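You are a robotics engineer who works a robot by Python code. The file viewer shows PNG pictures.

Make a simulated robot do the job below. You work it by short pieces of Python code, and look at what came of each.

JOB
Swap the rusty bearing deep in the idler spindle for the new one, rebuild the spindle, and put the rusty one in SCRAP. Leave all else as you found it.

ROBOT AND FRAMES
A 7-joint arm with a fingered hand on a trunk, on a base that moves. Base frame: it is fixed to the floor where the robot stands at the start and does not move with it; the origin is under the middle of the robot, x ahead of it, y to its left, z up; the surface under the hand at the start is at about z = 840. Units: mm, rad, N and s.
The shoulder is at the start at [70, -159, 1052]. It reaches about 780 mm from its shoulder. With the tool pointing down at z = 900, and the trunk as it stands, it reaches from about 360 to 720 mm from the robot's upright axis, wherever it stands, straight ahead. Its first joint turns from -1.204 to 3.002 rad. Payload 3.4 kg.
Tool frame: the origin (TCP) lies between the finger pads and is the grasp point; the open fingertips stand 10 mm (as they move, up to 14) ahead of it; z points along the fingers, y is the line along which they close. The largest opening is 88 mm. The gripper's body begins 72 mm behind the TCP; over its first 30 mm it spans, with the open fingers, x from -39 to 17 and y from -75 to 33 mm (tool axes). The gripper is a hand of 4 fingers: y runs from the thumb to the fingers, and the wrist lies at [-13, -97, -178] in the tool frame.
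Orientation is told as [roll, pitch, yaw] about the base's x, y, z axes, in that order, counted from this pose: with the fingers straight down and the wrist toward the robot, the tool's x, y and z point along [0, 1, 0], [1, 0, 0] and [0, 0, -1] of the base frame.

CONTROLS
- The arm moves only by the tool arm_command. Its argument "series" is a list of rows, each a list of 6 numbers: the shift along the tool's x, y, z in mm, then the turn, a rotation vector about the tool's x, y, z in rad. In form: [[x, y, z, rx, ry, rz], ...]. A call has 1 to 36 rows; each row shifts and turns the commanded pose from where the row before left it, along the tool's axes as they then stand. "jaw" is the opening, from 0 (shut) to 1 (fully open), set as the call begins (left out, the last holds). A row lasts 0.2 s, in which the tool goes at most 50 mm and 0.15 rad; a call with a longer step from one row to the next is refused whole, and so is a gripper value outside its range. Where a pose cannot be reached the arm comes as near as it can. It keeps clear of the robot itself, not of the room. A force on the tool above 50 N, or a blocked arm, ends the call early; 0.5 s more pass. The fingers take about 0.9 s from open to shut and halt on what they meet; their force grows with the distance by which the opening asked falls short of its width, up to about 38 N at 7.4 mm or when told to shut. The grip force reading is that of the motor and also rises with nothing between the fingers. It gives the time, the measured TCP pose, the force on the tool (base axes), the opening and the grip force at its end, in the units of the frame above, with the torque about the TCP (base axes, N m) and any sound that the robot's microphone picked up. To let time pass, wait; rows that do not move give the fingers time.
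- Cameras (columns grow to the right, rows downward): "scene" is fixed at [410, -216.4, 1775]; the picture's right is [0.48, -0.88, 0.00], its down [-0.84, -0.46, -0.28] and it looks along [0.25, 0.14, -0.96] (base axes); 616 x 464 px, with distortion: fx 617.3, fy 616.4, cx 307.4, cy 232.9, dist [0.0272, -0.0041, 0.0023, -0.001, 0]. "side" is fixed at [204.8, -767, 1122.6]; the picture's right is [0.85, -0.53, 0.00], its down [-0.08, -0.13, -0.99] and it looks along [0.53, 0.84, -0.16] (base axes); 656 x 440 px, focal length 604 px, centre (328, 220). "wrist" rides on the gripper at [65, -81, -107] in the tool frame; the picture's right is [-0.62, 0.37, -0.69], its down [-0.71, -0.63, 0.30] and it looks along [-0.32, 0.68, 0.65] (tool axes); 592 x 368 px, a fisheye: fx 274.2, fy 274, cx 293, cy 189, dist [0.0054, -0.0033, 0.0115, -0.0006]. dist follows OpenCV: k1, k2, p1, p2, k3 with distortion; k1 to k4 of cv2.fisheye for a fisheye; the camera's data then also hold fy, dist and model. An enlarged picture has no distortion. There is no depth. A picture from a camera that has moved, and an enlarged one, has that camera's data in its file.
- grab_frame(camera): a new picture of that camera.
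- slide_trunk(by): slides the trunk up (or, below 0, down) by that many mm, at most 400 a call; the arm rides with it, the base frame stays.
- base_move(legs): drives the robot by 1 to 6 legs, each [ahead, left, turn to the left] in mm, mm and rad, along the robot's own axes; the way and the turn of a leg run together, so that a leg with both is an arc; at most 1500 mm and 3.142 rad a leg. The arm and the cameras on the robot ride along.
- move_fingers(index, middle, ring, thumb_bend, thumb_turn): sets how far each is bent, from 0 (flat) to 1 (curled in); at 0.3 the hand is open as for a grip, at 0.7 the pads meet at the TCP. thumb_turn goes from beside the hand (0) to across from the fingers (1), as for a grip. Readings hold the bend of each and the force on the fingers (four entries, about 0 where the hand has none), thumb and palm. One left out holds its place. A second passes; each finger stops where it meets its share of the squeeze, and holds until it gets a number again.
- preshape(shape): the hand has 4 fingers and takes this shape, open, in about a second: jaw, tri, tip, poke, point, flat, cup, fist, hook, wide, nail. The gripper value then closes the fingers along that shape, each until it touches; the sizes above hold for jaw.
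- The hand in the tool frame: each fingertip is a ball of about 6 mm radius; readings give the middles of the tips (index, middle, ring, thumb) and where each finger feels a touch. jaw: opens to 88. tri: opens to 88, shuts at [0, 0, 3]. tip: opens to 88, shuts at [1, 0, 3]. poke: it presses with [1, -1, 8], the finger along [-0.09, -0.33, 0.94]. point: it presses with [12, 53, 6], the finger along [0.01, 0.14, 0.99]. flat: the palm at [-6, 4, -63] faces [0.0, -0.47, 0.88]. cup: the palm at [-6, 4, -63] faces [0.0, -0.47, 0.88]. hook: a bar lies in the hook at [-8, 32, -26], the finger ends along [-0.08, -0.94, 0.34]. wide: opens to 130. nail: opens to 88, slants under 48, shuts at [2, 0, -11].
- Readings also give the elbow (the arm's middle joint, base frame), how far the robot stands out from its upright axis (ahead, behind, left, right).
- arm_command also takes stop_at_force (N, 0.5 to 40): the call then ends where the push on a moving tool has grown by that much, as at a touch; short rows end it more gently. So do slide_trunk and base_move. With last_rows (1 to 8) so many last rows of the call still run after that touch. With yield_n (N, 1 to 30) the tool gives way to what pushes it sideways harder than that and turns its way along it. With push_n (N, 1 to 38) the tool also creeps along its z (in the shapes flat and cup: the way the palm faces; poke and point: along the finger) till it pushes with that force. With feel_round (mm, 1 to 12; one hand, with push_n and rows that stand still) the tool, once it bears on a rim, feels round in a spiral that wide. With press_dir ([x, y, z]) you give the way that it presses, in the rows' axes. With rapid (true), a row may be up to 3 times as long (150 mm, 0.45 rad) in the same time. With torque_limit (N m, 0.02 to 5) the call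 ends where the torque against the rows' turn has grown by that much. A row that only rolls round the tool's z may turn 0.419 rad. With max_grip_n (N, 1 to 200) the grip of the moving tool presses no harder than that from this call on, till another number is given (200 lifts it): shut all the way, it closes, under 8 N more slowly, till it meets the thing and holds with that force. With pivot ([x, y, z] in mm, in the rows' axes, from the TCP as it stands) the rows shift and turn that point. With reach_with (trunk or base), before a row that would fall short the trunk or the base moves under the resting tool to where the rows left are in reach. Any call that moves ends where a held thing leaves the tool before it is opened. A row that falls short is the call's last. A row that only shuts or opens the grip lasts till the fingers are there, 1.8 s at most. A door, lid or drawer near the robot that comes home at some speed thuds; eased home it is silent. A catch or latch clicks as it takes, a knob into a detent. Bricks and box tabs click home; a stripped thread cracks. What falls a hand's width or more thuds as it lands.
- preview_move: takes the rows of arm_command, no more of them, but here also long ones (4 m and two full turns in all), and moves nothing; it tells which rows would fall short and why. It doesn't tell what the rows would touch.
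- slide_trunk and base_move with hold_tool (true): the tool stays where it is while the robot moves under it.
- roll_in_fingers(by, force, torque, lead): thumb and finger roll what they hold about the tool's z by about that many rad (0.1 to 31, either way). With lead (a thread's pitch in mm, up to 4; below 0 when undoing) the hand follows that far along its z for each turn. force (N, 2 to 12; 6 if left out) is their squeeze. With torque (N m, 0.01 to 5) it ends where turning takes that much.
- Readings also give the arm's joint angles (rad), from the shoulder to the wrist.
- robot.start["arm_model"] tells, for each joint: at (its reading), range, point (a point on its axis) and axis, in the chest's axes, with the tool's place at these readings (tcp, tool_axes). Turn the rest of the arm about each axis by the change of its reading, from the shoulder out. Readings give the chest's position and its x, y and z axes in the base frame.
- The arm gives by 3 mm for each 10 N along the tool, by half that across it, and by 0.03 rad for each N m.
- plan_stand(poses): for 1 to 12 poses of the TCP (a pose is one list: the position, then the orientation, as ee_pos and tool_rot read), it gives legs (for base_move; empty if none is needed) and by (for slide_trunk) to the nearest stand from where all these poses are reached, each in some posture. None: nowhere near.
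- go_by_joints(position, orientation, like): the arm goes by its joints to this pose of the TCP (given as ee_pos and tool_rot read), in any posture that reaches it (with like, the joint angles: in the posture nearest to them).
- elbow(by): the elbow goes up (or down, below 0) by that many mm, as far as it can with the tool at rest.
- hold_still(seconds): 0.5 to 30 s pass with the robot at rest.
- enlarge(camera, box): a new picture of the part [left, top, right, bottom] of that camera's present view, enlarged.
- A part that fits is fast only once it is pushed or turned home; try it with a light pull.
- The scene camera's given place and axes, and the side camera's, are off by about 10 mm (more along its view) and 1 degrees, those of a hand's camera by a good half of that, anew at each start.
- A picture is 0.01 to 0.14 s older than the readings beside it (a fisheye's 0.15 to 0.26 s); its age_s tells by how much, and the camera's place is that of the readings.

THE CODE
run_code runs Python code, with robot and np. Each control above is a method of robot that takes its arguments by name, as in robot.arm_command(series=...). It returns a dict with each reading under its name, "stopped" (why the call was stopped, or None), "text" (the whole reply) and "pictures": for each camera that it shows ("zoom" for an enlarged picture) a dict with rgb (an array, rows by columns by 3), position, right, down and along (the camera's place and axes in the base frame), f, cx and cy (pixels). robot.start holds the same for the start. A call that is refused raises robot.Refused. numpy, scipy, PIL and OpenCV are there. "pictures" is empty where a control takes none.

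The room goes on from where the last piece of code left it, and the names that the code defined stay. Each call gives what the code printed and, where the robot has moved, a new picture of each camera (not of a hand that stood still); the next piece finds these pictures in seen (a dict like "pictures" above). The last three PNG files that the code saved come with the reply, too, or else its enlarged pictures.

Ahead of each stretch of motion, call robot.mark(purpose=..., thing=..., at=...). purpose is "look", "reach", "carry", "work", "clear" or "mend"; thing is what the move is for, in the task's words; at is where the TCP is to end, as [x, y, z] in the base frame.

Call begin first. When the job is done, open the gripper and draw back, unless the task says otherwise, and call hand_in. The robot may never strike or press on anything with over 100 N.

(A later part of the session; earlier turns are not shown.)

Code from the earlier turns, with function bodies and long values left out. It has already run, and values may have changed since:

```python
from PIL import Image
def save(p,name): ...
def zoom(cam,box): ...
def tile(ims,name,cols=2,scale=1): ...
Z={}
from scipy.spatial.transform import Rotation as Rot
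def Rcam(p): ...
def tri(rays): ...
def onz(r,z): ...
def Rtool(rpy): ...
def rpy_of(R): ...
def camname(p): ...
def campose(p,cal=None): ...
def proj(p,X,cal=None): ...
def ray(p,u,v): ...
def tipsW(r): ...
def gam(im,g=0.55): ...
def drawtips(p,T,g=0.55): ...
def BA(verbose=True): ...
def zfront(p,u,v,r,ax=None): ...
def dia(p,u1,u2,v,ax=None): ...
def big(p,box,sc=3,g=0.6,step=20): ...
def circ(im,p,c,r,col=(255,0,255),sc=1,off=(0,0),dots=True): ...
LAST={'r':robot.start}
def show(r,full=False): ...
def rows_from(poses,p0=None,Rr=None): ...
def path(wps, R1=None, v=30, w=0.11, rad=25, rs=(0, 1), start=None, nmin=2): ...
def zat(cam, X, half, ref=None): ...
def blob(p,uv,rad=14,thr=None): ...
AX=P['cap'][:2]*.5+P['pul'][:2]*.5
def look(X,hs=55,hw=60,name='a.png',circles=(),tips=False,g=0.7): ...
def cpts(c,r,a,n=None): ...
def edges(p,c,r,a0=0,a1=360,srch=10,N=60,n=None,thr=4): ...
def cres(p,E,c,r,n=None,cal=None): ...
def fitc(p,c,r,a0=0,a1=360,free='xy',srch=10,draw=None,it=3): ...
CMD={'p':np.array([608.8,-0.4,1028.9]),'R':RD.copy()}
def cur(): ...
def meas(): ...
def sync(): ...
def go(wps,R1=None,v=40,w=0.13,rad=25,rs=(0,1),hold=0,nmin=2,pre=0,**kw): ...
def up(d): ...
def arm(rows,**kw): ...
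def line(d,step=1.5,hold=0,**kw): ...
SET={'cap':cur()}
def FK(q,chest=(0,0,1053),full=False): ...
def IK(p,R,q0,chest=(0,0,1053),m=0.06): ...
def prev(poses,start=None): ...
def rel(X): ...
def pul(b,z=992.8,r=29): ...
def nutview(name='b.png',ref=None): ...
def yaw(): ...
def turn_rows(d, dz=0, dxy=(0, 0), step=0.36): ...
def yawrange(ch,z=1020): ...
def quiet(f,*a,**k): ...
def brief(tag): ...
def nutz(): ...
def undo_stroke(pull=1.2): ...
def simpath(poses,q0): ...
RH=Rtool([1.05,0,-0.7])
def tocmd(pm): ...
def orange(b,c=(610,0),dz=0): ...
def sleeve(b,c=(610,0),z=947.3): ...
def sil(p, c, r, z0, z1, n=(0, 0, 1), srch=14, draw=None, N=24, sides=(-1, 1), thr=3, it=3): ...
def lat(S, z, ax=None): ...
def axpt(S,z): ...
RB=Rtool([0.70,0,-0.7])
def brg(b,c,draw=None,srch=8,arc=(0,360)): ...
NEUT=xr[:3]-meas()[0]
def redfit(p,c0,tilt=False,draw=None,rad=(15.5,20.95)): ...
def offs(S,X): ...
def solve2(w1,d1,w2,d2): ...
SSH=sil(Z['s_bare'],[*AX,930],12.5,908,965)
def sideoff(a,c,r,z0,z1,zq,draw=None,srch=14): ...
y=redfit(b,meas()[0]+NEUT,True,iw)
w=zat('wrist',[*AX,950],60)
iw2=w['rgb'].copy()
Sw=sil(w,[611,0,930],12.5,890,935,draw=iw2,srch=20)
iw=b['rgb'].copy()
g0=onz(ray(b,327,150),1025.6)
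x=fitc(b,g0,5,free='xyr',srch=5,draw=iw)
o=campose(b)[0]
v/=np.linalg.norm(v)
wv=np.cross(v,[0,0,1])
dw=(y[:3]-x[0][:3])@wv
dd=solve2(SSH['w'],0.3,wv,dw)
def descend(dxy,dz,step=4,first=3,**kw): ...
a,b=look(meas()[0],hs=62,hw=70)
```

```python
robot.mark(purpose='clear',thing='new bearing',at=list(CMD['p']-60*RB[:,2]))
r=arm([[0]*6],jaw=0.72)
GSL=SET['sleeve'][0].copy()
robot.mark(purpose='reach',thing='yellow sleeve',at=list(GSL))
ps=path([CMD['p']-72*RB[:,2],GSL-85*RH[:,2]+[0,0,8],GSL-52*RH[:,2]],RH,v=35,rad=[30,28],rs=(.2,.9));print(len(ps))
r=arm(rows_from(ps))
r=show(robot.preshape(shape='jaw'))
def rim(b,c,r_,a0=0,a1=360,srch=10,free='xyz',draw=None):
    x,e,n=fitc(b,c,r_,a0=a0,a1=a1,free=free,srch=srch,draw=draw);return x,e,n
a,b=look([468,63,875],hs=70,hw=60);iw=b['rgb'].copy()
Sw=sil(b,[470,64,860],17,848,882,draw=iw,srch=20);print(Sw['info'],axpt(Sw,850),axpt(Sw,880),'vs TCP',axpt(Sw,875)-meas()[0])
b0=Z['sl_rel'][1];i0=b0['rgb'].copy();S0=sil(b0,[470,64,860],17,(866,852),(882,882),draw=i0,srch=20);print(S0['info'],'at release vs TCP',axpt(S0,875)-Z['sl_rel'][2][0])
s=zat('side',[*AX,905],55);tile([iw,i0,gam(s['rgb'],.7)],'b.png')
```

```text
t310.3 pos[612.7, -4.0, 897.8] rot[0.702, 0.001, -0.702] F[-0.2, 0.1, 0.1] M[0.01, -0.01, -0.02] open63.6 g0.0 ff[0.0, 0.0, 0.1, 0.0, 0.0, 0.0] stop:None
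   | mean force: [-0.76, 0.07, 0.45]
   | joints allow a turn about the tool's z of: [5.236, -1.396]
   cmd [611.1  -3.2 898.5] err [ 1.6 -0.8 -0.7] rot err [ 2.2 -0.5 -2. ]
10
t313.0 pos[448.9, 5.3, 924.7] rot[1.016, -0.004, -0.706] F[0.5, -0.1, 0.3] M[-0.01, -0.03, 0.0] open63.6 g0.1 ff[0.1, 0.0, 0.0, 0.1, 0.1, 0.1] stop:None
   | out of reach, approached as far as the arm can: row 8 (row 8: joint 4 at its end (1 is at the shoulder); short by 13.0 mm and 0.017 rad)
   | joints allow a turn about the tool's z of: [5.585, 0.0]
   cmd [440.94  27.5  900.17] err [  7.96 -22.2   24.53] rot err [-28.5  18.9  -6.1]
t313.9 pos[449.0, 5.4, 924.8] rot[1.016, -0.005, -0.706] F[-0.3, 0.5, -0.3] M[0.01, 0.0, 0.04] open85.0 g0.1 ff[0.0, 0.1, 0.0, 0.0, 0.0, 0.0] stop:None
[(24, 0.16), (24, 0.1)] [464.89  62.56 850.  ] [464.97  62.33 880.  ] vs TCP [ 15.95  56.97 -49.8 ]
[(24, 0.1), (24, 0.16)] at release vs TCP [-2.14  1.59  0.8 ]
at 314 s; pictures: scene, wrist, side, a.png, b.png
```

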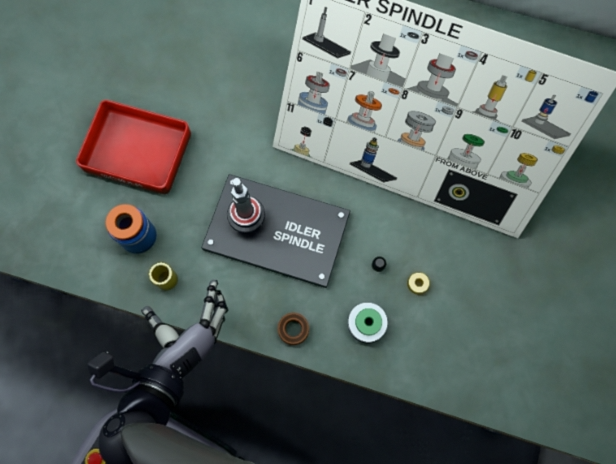

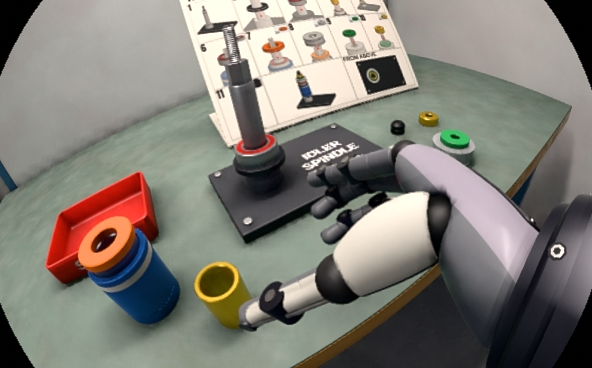

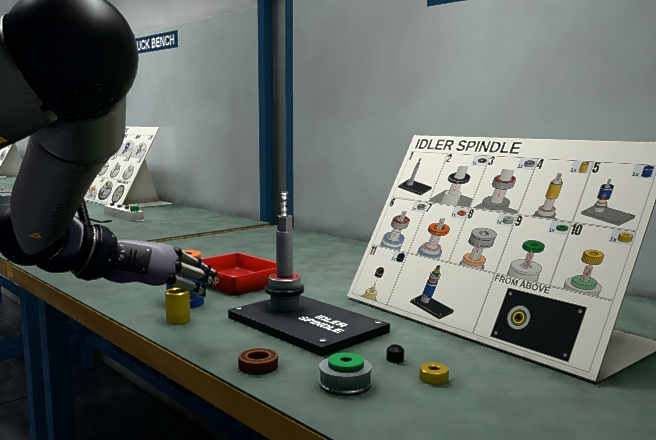

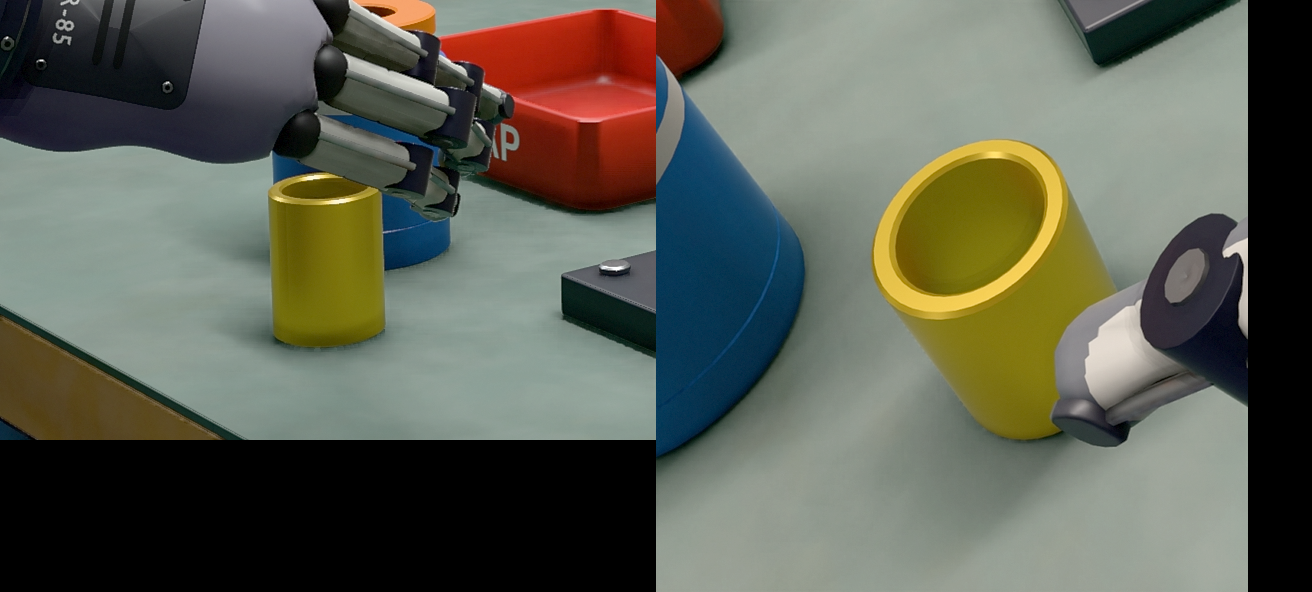

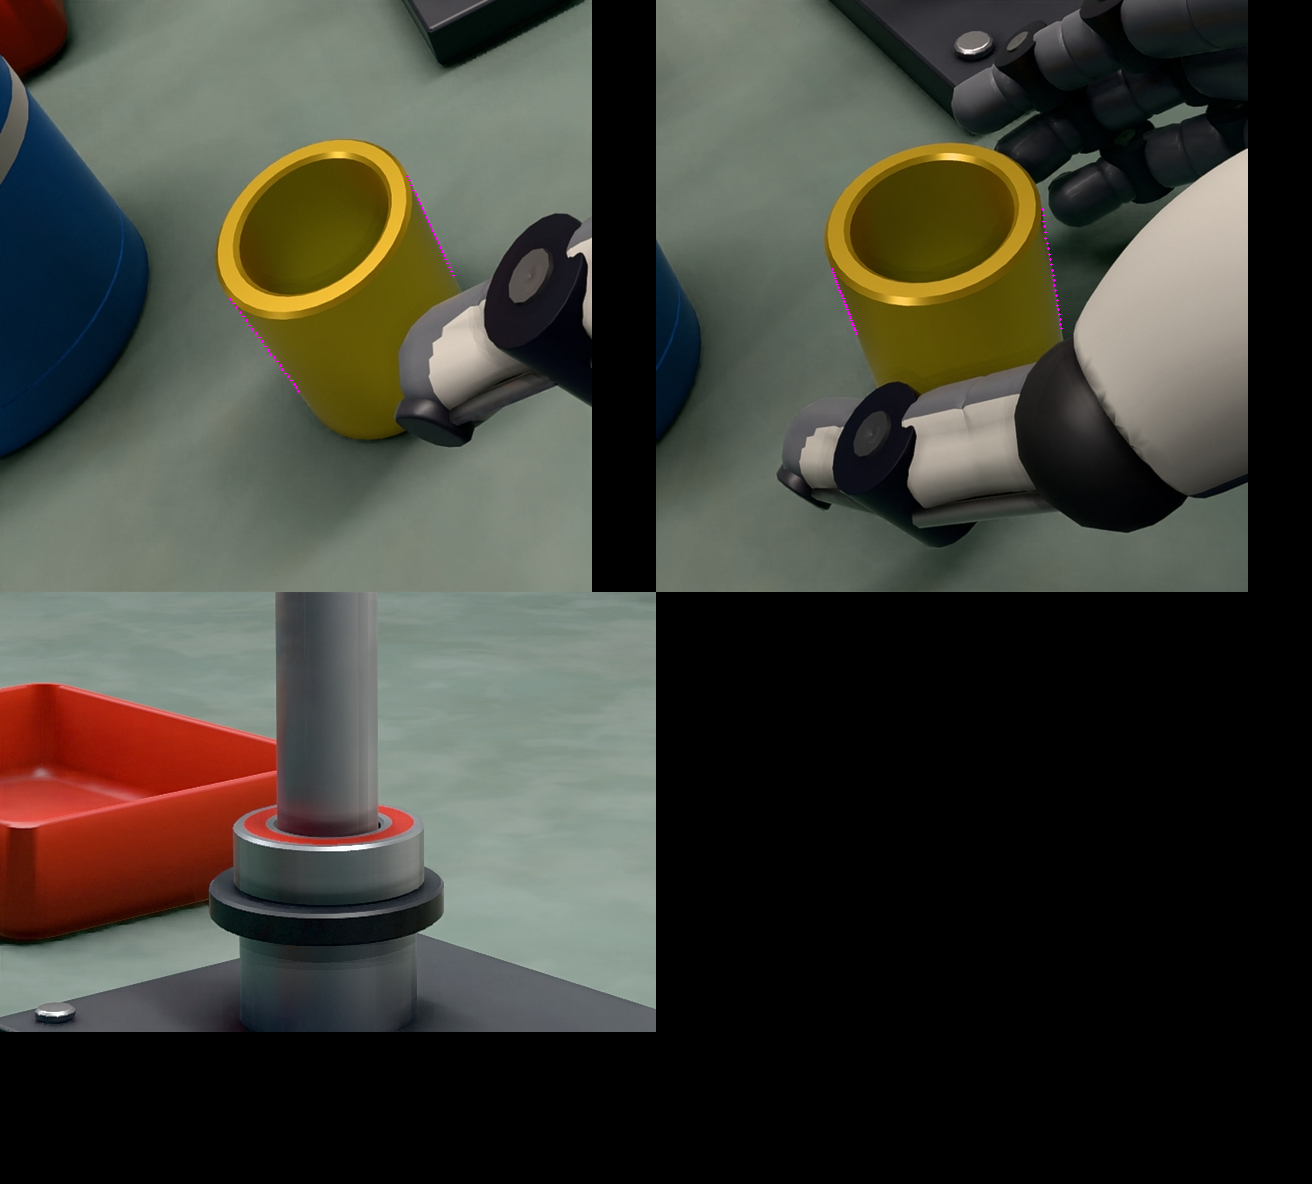

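```python
print(robot.preview_move(series=[[0]*6])['text']);print(tipsW(LAST['r']),LAST['r']['joint angles'])
sync()
tgt=np.array([465.0+2.1+1.5,62.4-1.6+0.3,874.6])
ps=path([tgt-42*RH[:,2],tgt-26*RH[:,2]],RH,v=15,rad=12);print(len(ps),robot.preview_move(series=rows_from(ps))['text'])
print(ps[-1][0]+np.array(LAST['r']['fingertips'])@RH.T)
```

```text
every row is in reach
fingertips at the last pose, as now bent (base frame): [[486.0, -25.0, 929.0], [478.0, -26.0, 916.0], [471.0, -32.0, 905.0], [408.0, 36.0, 925.0]]
[[489.73 -22.79 927.38]
 [481.64 -24.05 915.43]
 [474.33 -29.94 903.96]
 [411.81  39.   924.6 ]] [2.164, 0.569, 0.836, 2.505, 0.394, 1.356, 0.22]
6 every row is in reach
fingertips at the last pose, as now bent (base frame): [[491.0, 13.0, 892.0], [484.0, 12.0, 879.0], [476.0, 7.0, 867.0], [413.0, 74.0, 888.0]]
[[494.93  15.83 890.03]
 [487.06  14.87 877.91]
 [480.     9.28 866.14]
 [416.68  77.23 887.63]]
at 314 s; pictures: scene, wrist, side
```

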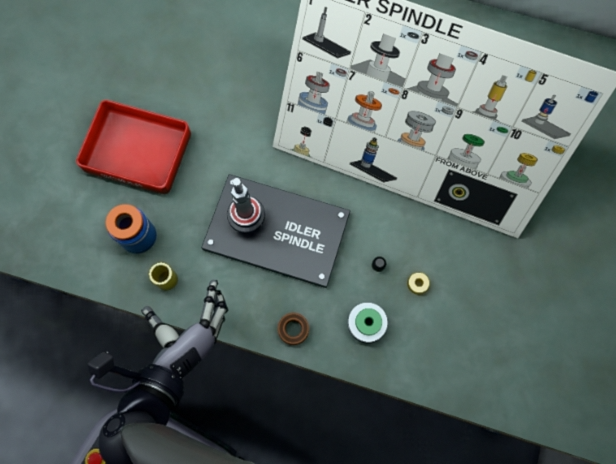

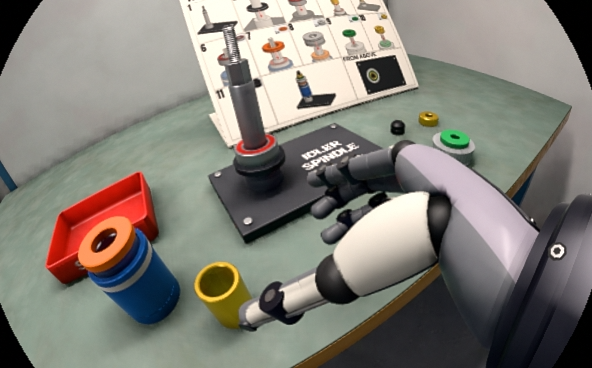

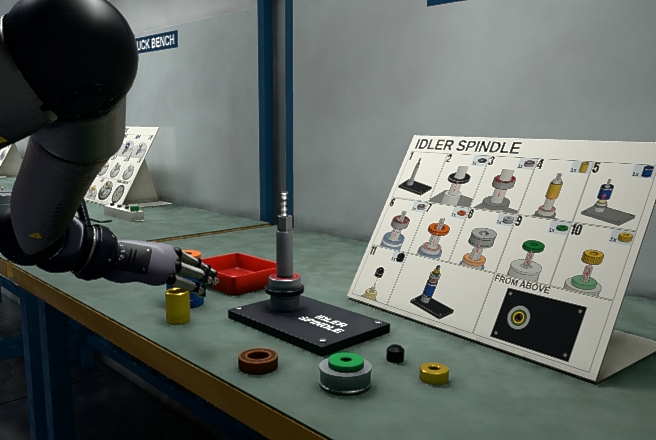

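```python
import ast,re
def ptips(rows):
    t=robot.preview_move(series=rows)['text'];return np.array(ast.literal_eval(re.search(r'base frame\): (\[\[.*\]\])',t).group(1)))
def resync():
    ft=np.array(LAST['r']['fingertips']);A=[];B=[]
    for d in([0,0,0],[300,0,0],[0,300,0],[0,0,300]):
        A.append(ft+d);B.append(ptips([[*map(float,d),0,0,0]]))
    A=np.concatenate(A);B=np.concatenate(B);Rr,_=Rot.align_vectors(B-B.mean(0),A-A.mean(0));R=Rr.as_matrix();p=B.mean(0)-R@A.mean(0)
    print('   resync',p,np.round(rpy_of(R)*1000,1),'fit',round(np.abs(A@R.T+p-B).max(),2),'was',CMD['p'],np.round(rpy_of(CMD['R'])*1000,1));CMD['p'],CMD['R']=p,R
resync()
tgt=np.array([469.0,61.5,874.6])
ps=path([tgt-42*RH[:,2],tgt-24*RH[:,2]],RH,v=15,rad=12);print(len(ps),robot.preview_move(series=rows_from(ps))['text'])
r=arm(rows_from(ps),jaw=0.7)
a,b=look([468,63,875],hs=70,hw=60);iw=b['rgb'].copy()
Sw=sil(b,[467,63,860],17,(866,852),(882,882),draw=iw,srch=20);print(Sw['info'],axpt(Sw,850),axpt(Sw,880),'vs TCP',axpt(Sw,875)-meas()[0]);Image.fromarray(iw).save('b.png')
```

```text
resync [445.47   2.9  925.95] [1014.8   -2.5 -702.7] fit 0.99 was [449.    5.4 924.8] [1016.   -5. -706.]
6 every row is in reach
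fingertips at the last pose, as now bent (base frame): [[496.0, 18.0, 890.0], [489.0, 17.0, 877.0], [482.0, 11.0, 865.0], [418.0, 79.0, 886.0]]
t315.7 pos[458.2, 48.2, 885.6] rot[1.049, -0.001, -0.701] F[-1.0, -0.3, -0.2] M[0.04, 0.04, 0.01] open62.3 g0.1 ff[0.0, 0.1, 0.1, 0.0, 0.0, 0.1] stop:None
   | joints allow a turn about the tool's z of: [6.283, -2.443]
   cmd [455.59  45.58 886.54] err [ 2.61  2.62 -0.94] rot err [-1.4 -0.1 -1. ]
[(24, 0.1), (24, 0.13)] [466.77  63.34 850.  ] [466.78  63.17 880.  ] vs TCP [  8.58  15.   -10.6 ]
at 316 s; pictures: scene, wrist, side, a.png, b.png
```

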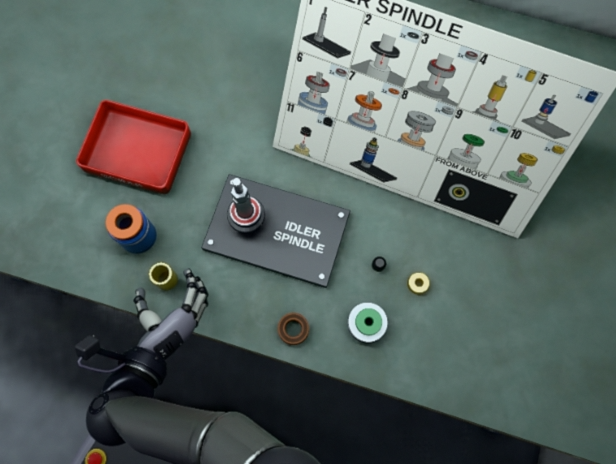

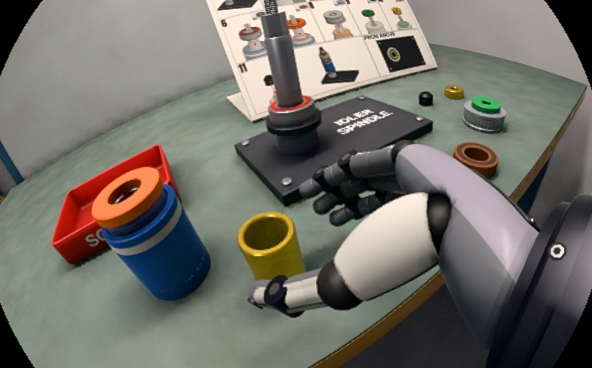

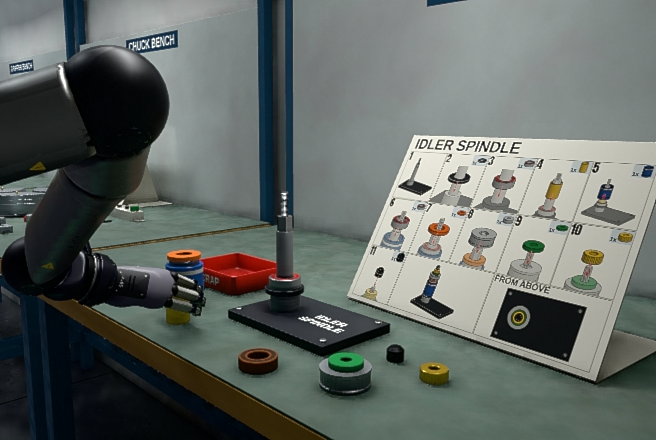

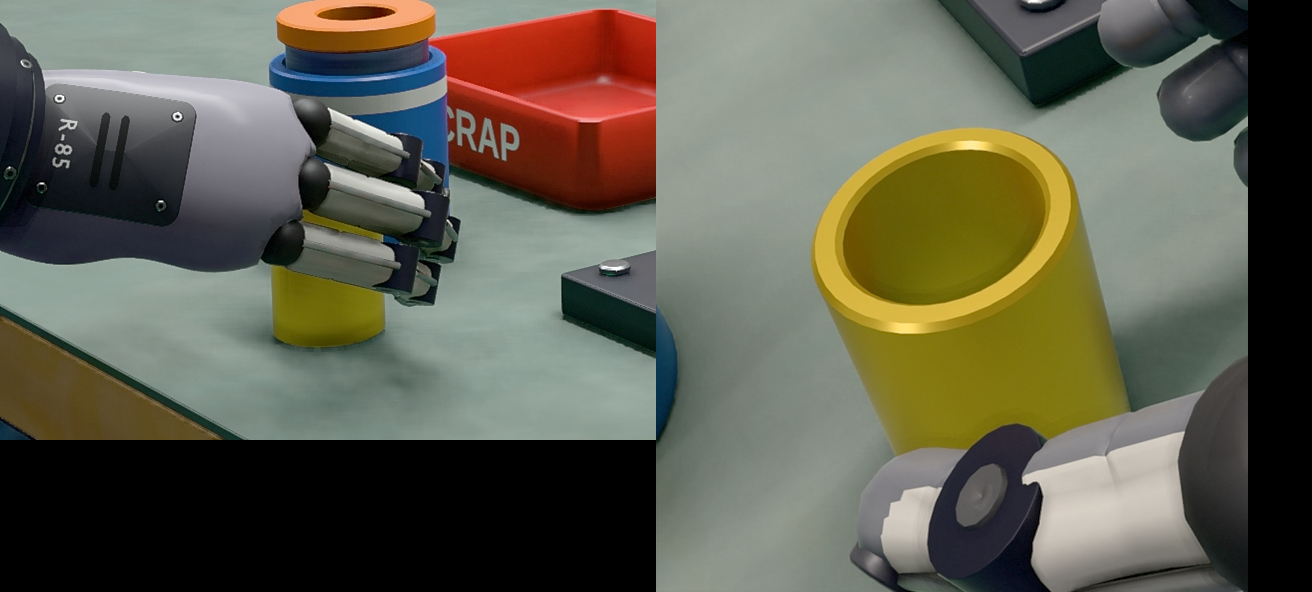

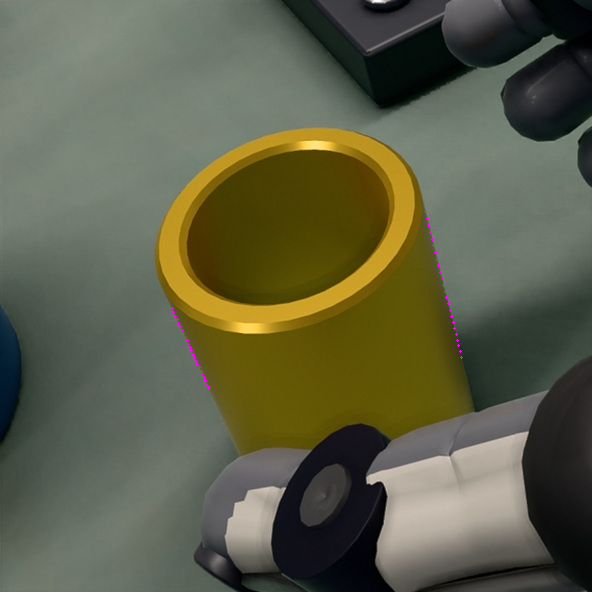

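```python
r=go([CMD['p']+[10.3,13.9,-10.8]],v=9)
b=zat('wrist',[468,63,875],60);Sw=sil(b,[467,63,860],17,(870,856),(882,882),srch=20);d=axpt(Sw,875)-meas()[0];print(Sw['info'],'vs TCP',d)
if np.linalg.norm(d[:2]-[-1.8,1.0])<2.5:
    r=arm([[0]*6],jaw=0,max_grip_n=12)
    a,b=look([468,63,875],hs=70,hw=60,name='b.png')
    if min(r['finger forces'][0],r['finger forces'][4])>3 and r['opening']>20:
        robot.mark(purpose='carry',thing='yellow sleeve',at=[611,-1,937])
        top=tocmd([611.5,-1.2,1071])
        ps=path([CMD['p']+[8,0,110],[550,28,1080],top+[0,0,18],top],v=36,rad=[60,50,16]);print(len(ps),robot.preview_move(series=rows_from(ps))['text'][:80])
        r=arm(rows_from(ps))
        a,b=look([*AX,1035],hs=62,hw=80)
```

```text
t317.3 pos[466.8, 59.5, 874.7] rot[1.048, -0.001, -0.703] F[0.2, -0.2, -0.4] M[0.01, 0.0, 0.0] open62.3 g0.1 ff[0.1, 0.0, 0.1, 0.1, 0.0, 0.1] stop:None
   | joints allow a turn about the tool's z of: [6.283, -2.443]
   cmd [465.89  59.48 875.74] err [ 0.91  0.02 -1.04] rot err [-2.2  0.5 -3. ]
[(24, 0.13), (24, 0.07)] vs TCP [1.56 2.24 0.3 ]
at 317 s; pictures: scene, wrist, side, 471_zoom.png
```

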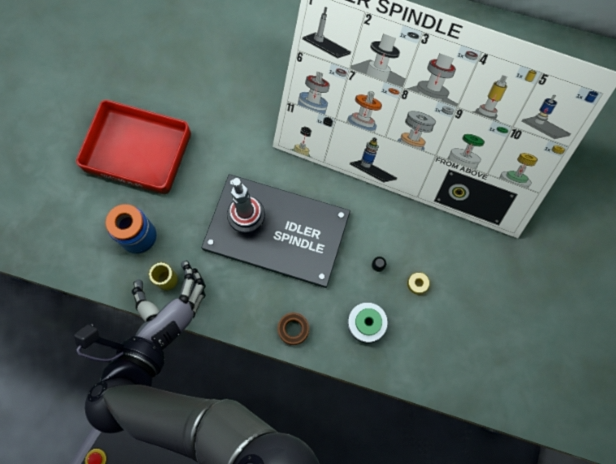

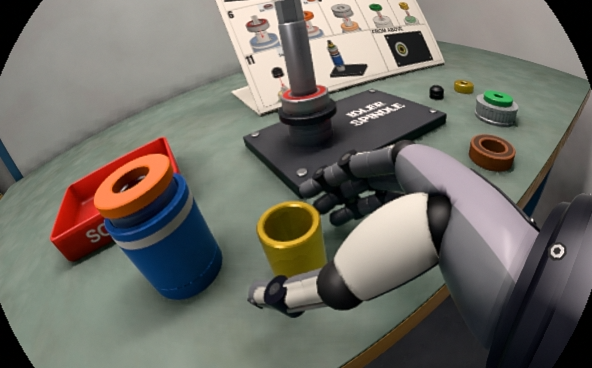

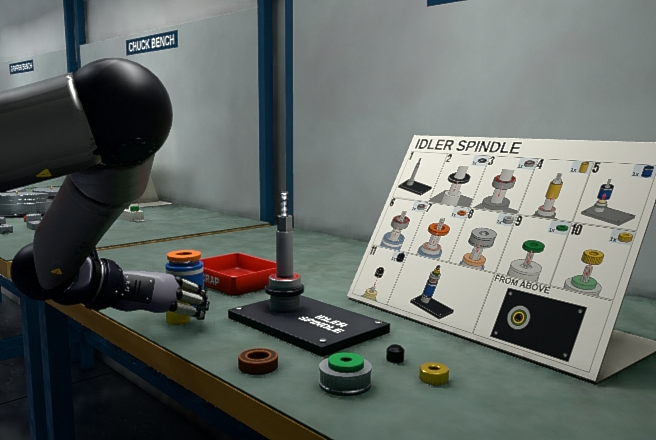

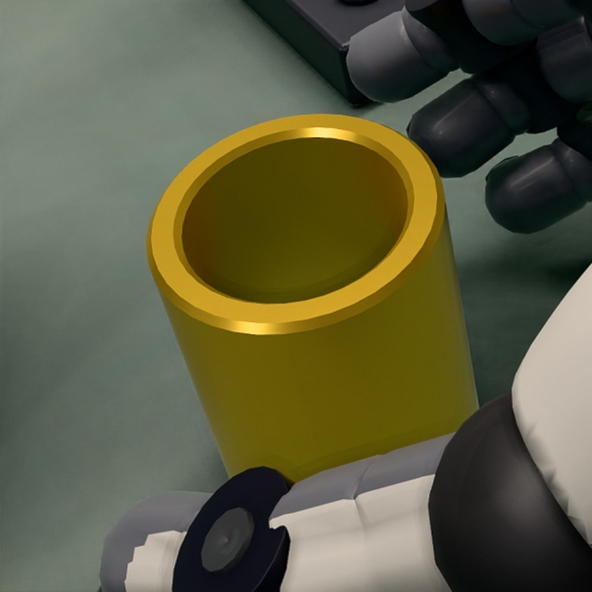

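```python
def shut(d,f,n=6):
    x=CMD['R'].T@np.array(d,float);return arm([[*map(float,x),0,0,0]]+[[0]*6]*n,jaw=0,max_grip_n=f)
r=shut([3.0,1.2,0.2],12)
a,b=look([468,63,875],hs=70,hw=60,name='b.png')
if min(r['finger forces'][0],r['finger forces'][4])>3 and r['opening']>20:
    robot.mark(purpose='carry',thing='yellow sleeve',at=[611,-1,937])
    top=np.array([611.0,-1.2,1072])
    ps=path([CMD['p']+[8,0,110],[550,28,1080],top+[0,0,18],top],v=36,rad=[60,50,16]);print(len(ps),robot.preview_move(series=rows_from(ps))['text'][:80])
    r=arm(rows_from(ps))
    a,b=look([*AX,1035],hs=62,hw=80)
```

```text
t319.3 pos[468.6, 60.4, 875.5] rot[1.048, -0.002, -0.703] F[0.0, 0.9, 0.5] M[-0.04, -0.01, 0.01] open27.6 g11.7 ff[5.4, 3.5, 2.1, 0.0, 10.1, 0.0] stop:None
   | mean force: [0.22, -0.13, -0.02]
   | touch: [[4.4, 13.5, 1.6], [-8.9, 15.8, 4.9], [-21.7, 11.1, 2.3], [0.4, -19.2, 1.7]]
   | joints allow a turn about the tool's z of: [6.283, -2.443]
   cmd [468.89  60.68 875.94] err [-0.29 -0.28 -0.44] rot err [-2.8 -0.2 -3. ]
12 every row is in reach
fingertips at the last pose, as now bent (base frame): [[6
t322.2 pos[611.5, -0.5, 1071.5] rot[1.046, -0.001, -0.701] F[0.1, 0.5, -1.8] M[0.0, -0.01, 0.02] open26.9 g12.2 ff[6.0, 4.0, 1.4, 0.0, 11.2, 0.0] stop:None
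   | touch: [[4.1, 14.2, 2.2], [-8.9, 14.6, 4.0], [-21.3, 11.4, 1.8], [0.4, -18.5, 1.3]]
   | joints allow a turn about the tool's z of: [5.236, -1.396]
   cmd [ 611.    -1.2 1072. ] err [ 0.5  0.7 -0.5] rot err [-3.7  1.8 -1. ]
at 322 s; pictures: scene, wrist, side, b.png, a.png
```

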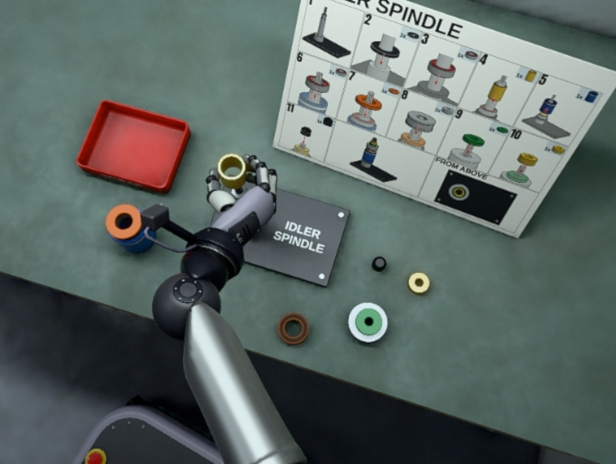

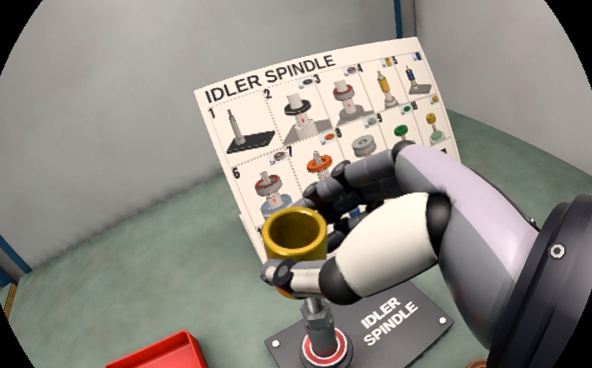

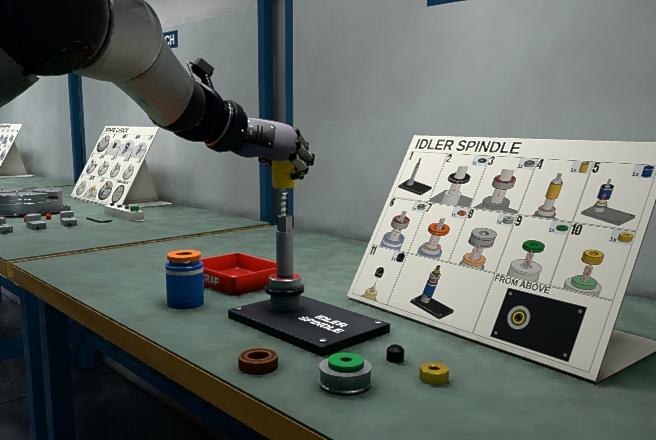

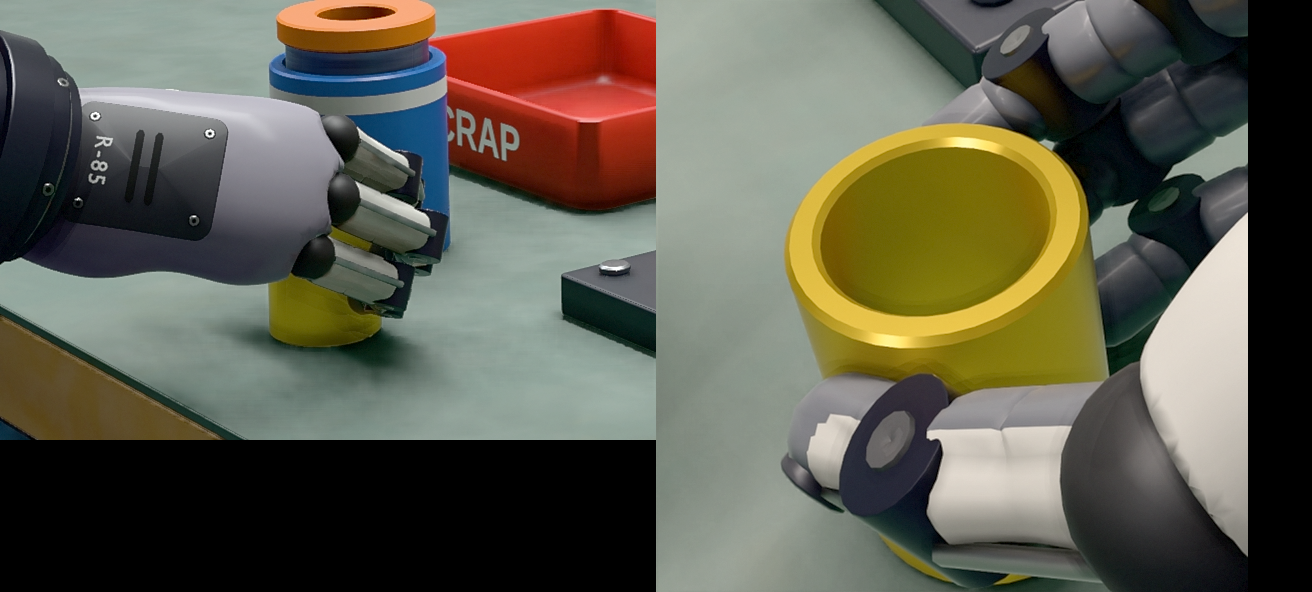

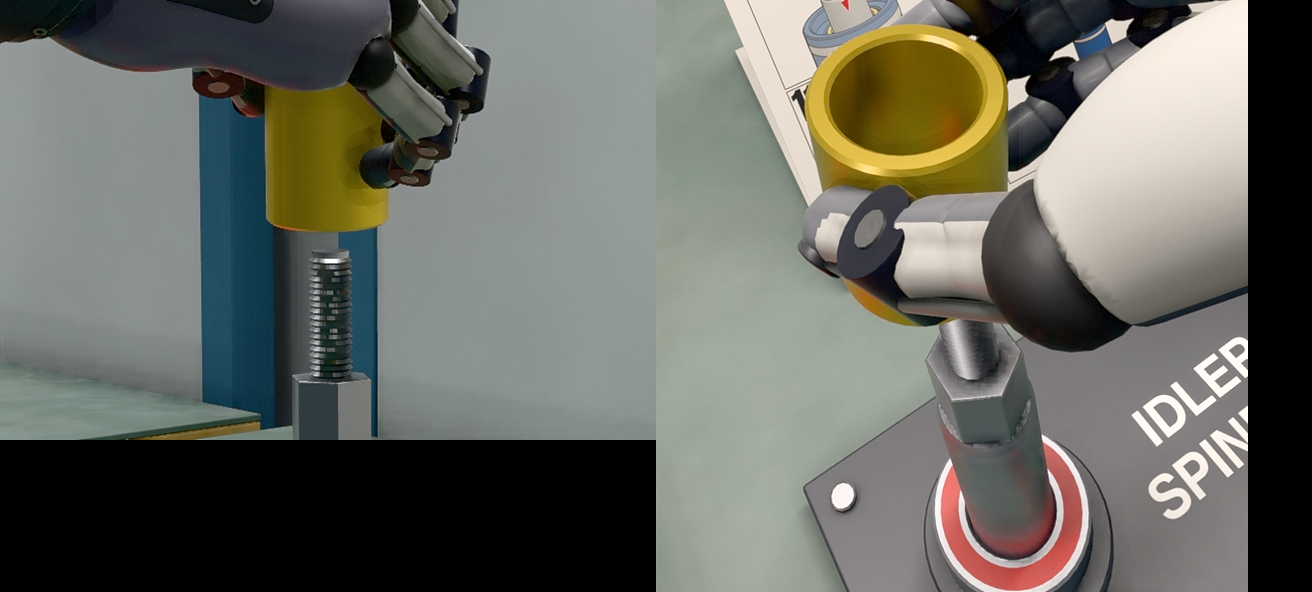

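```python
ia=a['rgb'].copy();so,Sb=sideoff(a,[*AX,1050],17,(1037,1036),(1068,1044),[1036,1070],ia,srch=12)
ib=b['rgb'].copy();Sw=sil(b,[610.5,0,930],12.5,910,965,draw=ib,srch=14);print(Sw['info'],axpt(Sw,900),axpt(Sw,1040))
c0=onz(ray(b,250,97),1082);xt=fitc(b,c0,13.3,free='xyz',srch=5,draw=ib);print('top inner',xt)
xo=fitc(b,xt[0][:3]+[0,0,0],17,a0=-70,a1=80,free='xy',srch=5,draw=ib);print('top outer',xo)
xb=fitc(b,xt[0][:3]-[0,0,44.5],17,a0=130,a1=195,free='y',srch=8,draw=ib);print('bottom',xb)
print('wrist off top',offs(Sw,xt[0][:3]),offs(Sw,xo[0][:3]),'bottom',offs(Sw,xb[0][:3]),Sw['w'])
Sv=sil(b,xt[0][:3],17,(1070,1062),(1079,1079),draw=ib,srch=8);print(Sv['info'],[offs(Sw,axpt(Sv,z)) for z in(1036,1080)])
tile([ia,ib],'a.png',scale=1.4)
```

```text
side off [-0.39 -0.3 ] at [1036, 1070] [(24, 0.16), (24, 0.01)] dia 34.4
[(23, 0.14), (24, 0.2)] [609.76  -0.   900.  ] [ 609.65   -0.97 1040.  ]
top inner (array([ 615.18,   -0.52, 1074.76,   13.3 ]), 0.54, 40)
top outer (array([ 616.23,   -0.1 , 1074.76,   17.  ]), 0.34, 57)
bottom (array([ 615.18,    0.14, 1030.26,   17.  ]), 0.74, 43)
wrist off top -1.4428344184162734 -2.0071947445981815 bottom -1.7908438521862902 [-0.12 -0.99  0.  ]
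[(24, 0.35), (10, 0.34)] [np.float64(-1.3186814875490378), np.float64(-1.3147397512713341)]
at 322 s; pictures: a.png
```

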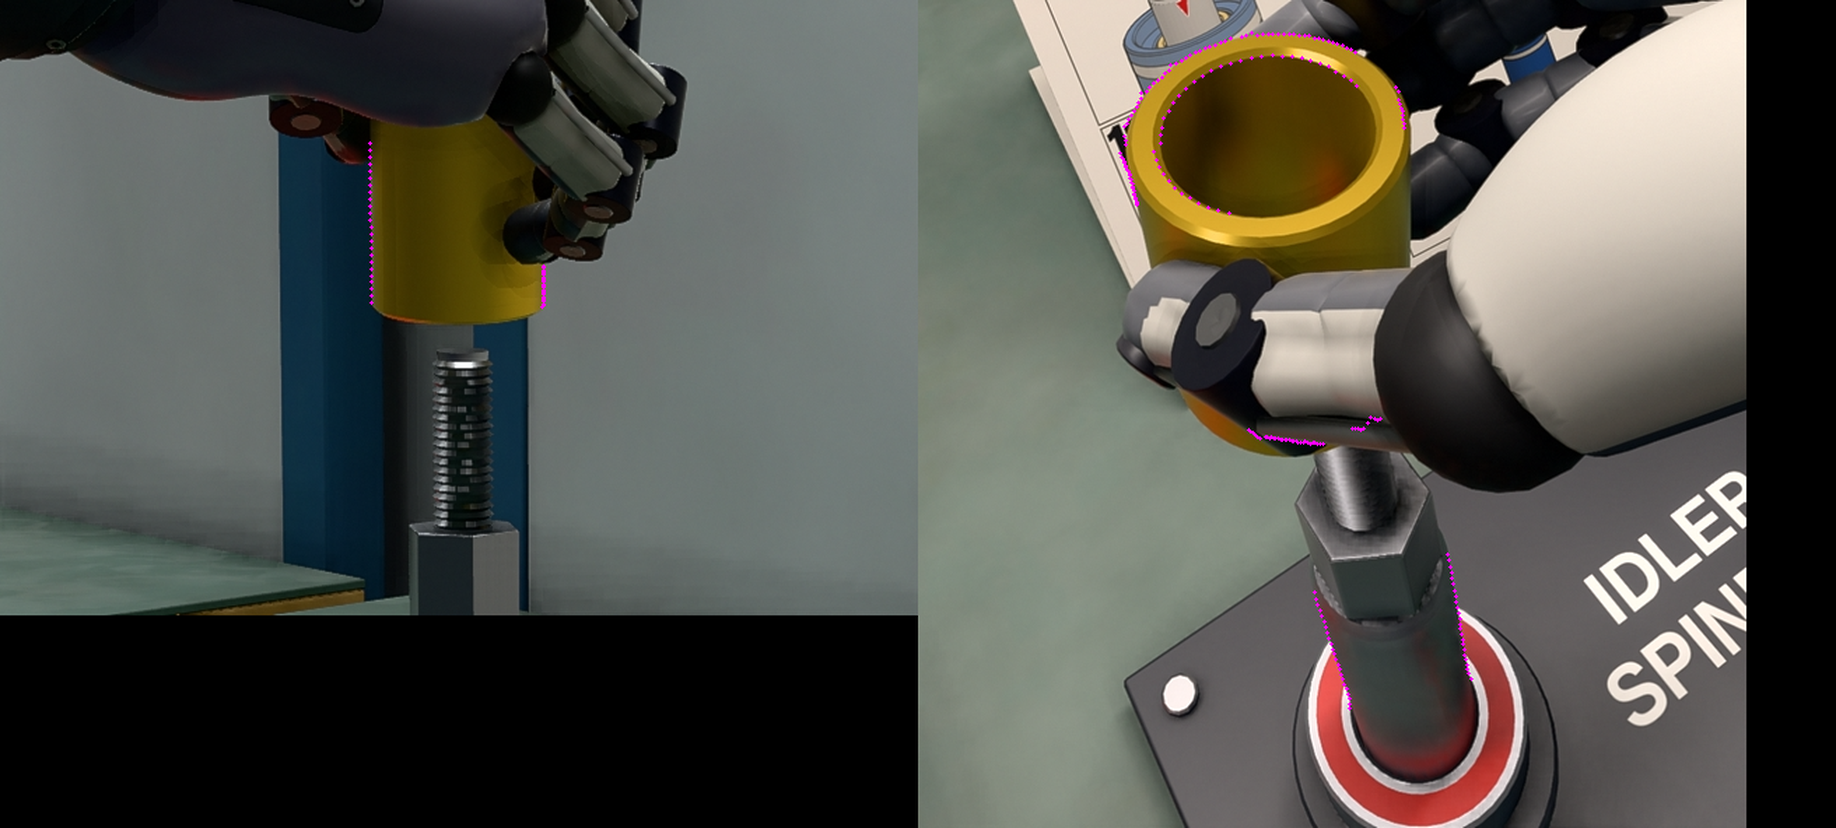

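```python
def latpx(p,u,v):
    o,d=ray(p,u,v);D=np.linalg.norm(AX-o[:2]);X=o+d*D/np.linalg.norm(d[:2]);return round(float((X[:2]-AX)@SSH['w'][:2]),2),round(float(X[2]),1)
print('stud',latpx(Z['s_hex'],331,100),latpx(Z['s_hex'],331,200),'hex',latpx(Z['s_hex'],331.7,250))
print('shaft',latpx(Z['s_bare'],326.3,80),latpx(Z['s_bare'],327,280),'SSH',lat(SSH,965),lat(SSH,910))
print('sleeve',latpx(a,326.5,200),lat(Sb,1040))
im=Z['s_bare']['rgb'].copy();sil(Z['s_bare'],[*AX,930],12.5,908,965,draw=im);Image.fromarray(big({'rgb':im},(260,40,400,320),4,g=.8)).save('a.png')
```

```text
stud (0.11, 1020.2) (-0.13, 995.8) hex (-0.08, 983.5)
shaft (-0.17, 965.6) (-0.53, 908.7) SSH -0.42224019008235775 -0.4937102801253101
sleeve (-0.83, 1041.3) -0.7063930111121183
at 322 s; pictures: a.png
```

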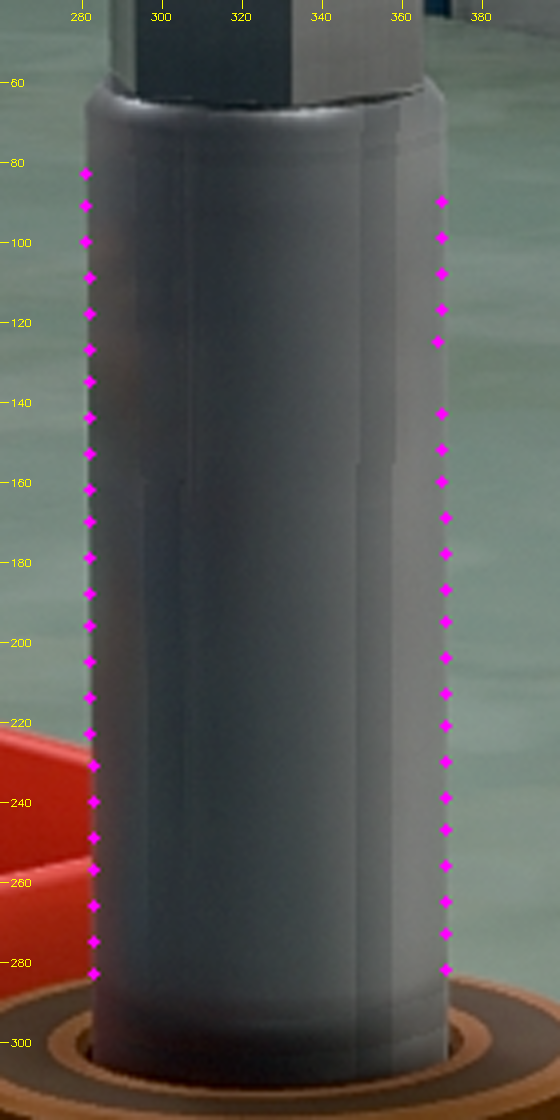

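```python
def sref(z): return -0.5+0.005*(z-909)
def sideoff(a,c,r,z0,z1,zq,draw=None,srch=14):
    S=sil(a,c,r,z0,z1,draw=draw,srch=srch)
    out=[lat(S,z)-sref(z) for z in zq];print('   side off',np.round(out,2),'at',zq,S['info'],'dia',round(2*r*np.linalg.norm(S['o'][:2]-AX)/S['D'],1));return out,S
r=go([CMD['p']+[0.2,-1.5,-10],CMD['p']+[0.2,-1.5,-36]],v=9,rad=5,stop_at_force=4)
a,b=look([*AX,1005],hs=62,hw=80)
ia=a['rgb'].copy();so,Sb=sideoff(a,[*AX,1010],17,(1001,1000),(1030,1007),[998,1030],ia,srch=12)
ib=b['rgb'].copy();Sw=sil(b,[610.5,0,930],12.5,910,960,draw=ib,srch=14);print(Sw['info'],axpt(Sw,900),axpt(Sw,1000))
Sv=sil(b,[610,0,1020],17,(1033,1026),(1042,1042),draw=ib,srch=14);print(Sv['info'],[offs(Sw,axpt(Sv,z)) for z in(998,1040)])
tile([ia,ib],'a.png',scale=1.4)
```

```text
t324.4 pos[611.6, -2.5, 1035.4] rot[1.048, -0.001, -0.702] F[0.9, 0.4, -1.8] M[-0.03, 0.0, -0.01] open26.1 g12.1 ff[5.5, 4.2, 1.9, 0.0, 11.7, 0.1] stop:None
   | touch: [[3.6, 14.2, 2.5], [-9.4, 14.1, 4.0], [-21.8, 10.9, 2.4], [-0.8, -18.8, 1.9]]
   | joints allow a turn about the tool's z of: [5.236, -1.396]
   cmd [ 611.2   -2.7 1036. ] err [ 0.4  0.2 -0.6] rot err [-2.2  0.5 -2. ]
   side off [ 0.37 -0.01] at [998, 1030] [(24, 0.18), (24, 0.01)] dia 39.7
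[(23, 0.14), (23, 0.17)] [611.61  -0.98 900.  ] [ 611.54   -1.71 1000.  ]
[(7, 0.07), (14, 0.65)] [np.float64(-0.9993841625628441), np.float64(-1.37734985239387)]
at 324 s; pictures: scene, wrist, side, a.png
```

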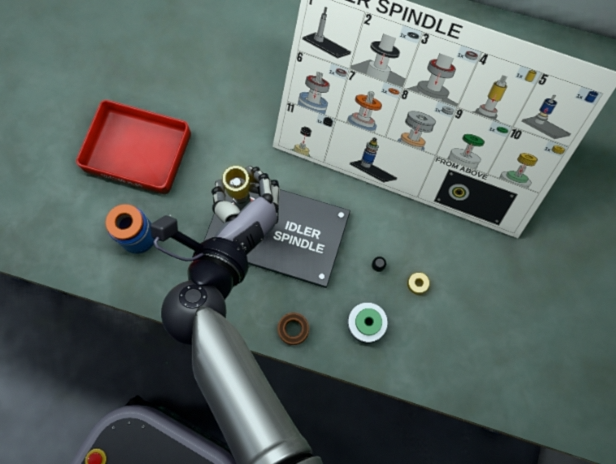

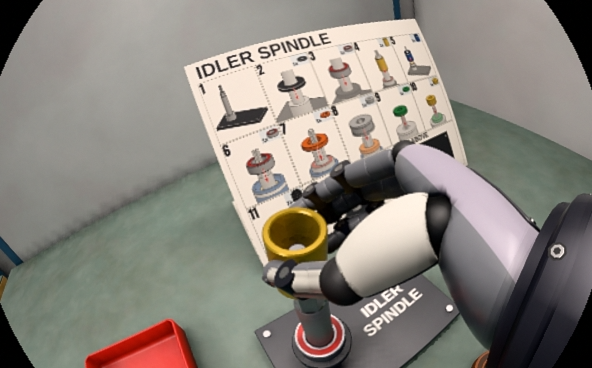

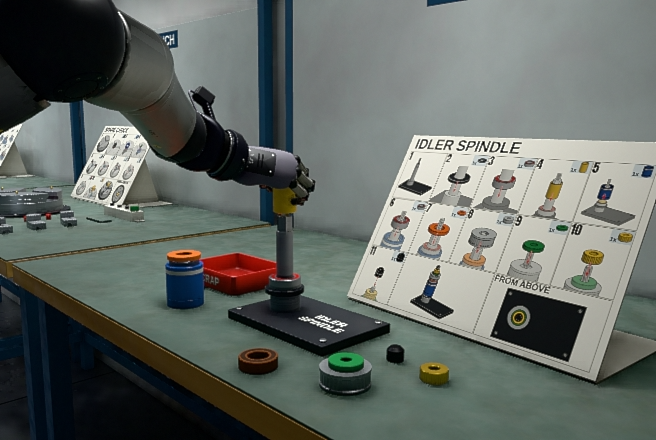

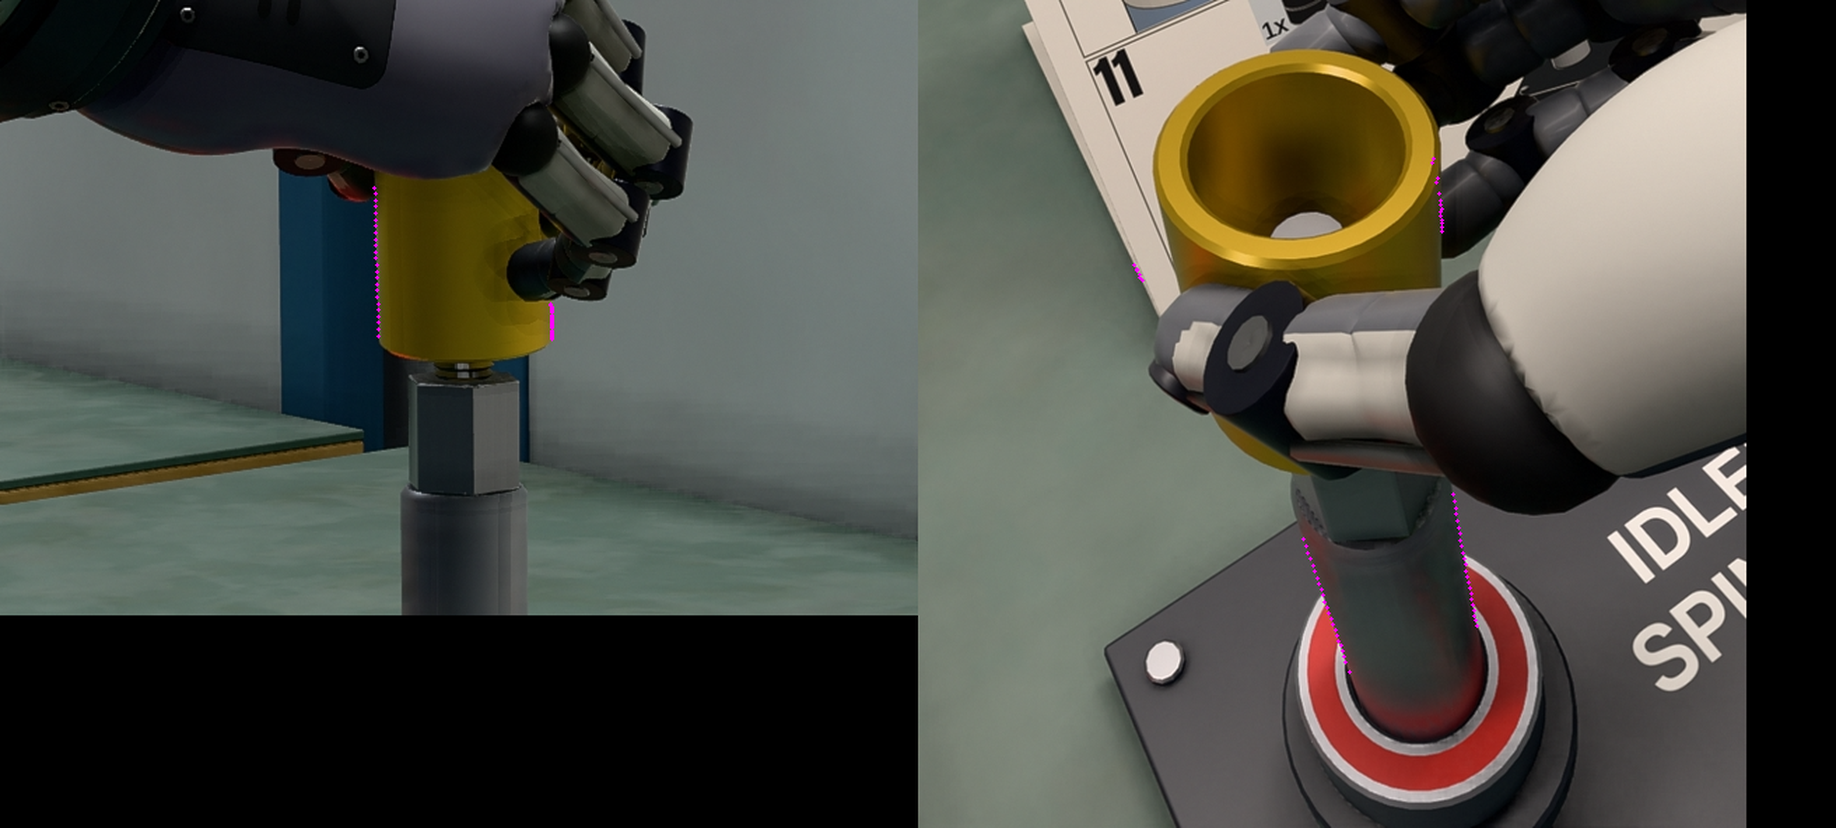

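```python
ib=b['rgb'].copy()
c0=onz(ray(b,269.7,110.7),1044);xt=fitc(b,c0,13.3,free='xyr',srch=4,draw=ib);print(c0,xt,'off',offs(Sw,c0),offs(Sw,xt[0][:3]))
s0=onz(ray(b,277,170),1025.6);xs=fitc(b,s0,5,a0=-50,a1=50,free='xy',srch=5,draw=ib);print(s0,xs,'stud off',offs(Sw,s0),offs(Sw,xs[0][:3]))
Image.fromarray(big({'rgb':ib},(150,20,400,350),3,g=.8)).save('a.png')
```

```text
[ 608.75   -2.99 1044.  ] (array([ 609.01,   -2.72, 1044.  ,   13.27]), 0.8, 28) off 1.2784663532317064 0.9737215350313142
[ 612.05   -1.96 1025.6 ] (array([ 611.4 ,   -1.75, 1025.6 ,    5.  ]), 0.23, 60) stud off -0.00961792380213392 -0.14099087651857545
at 324 s; pictures: a.png
```

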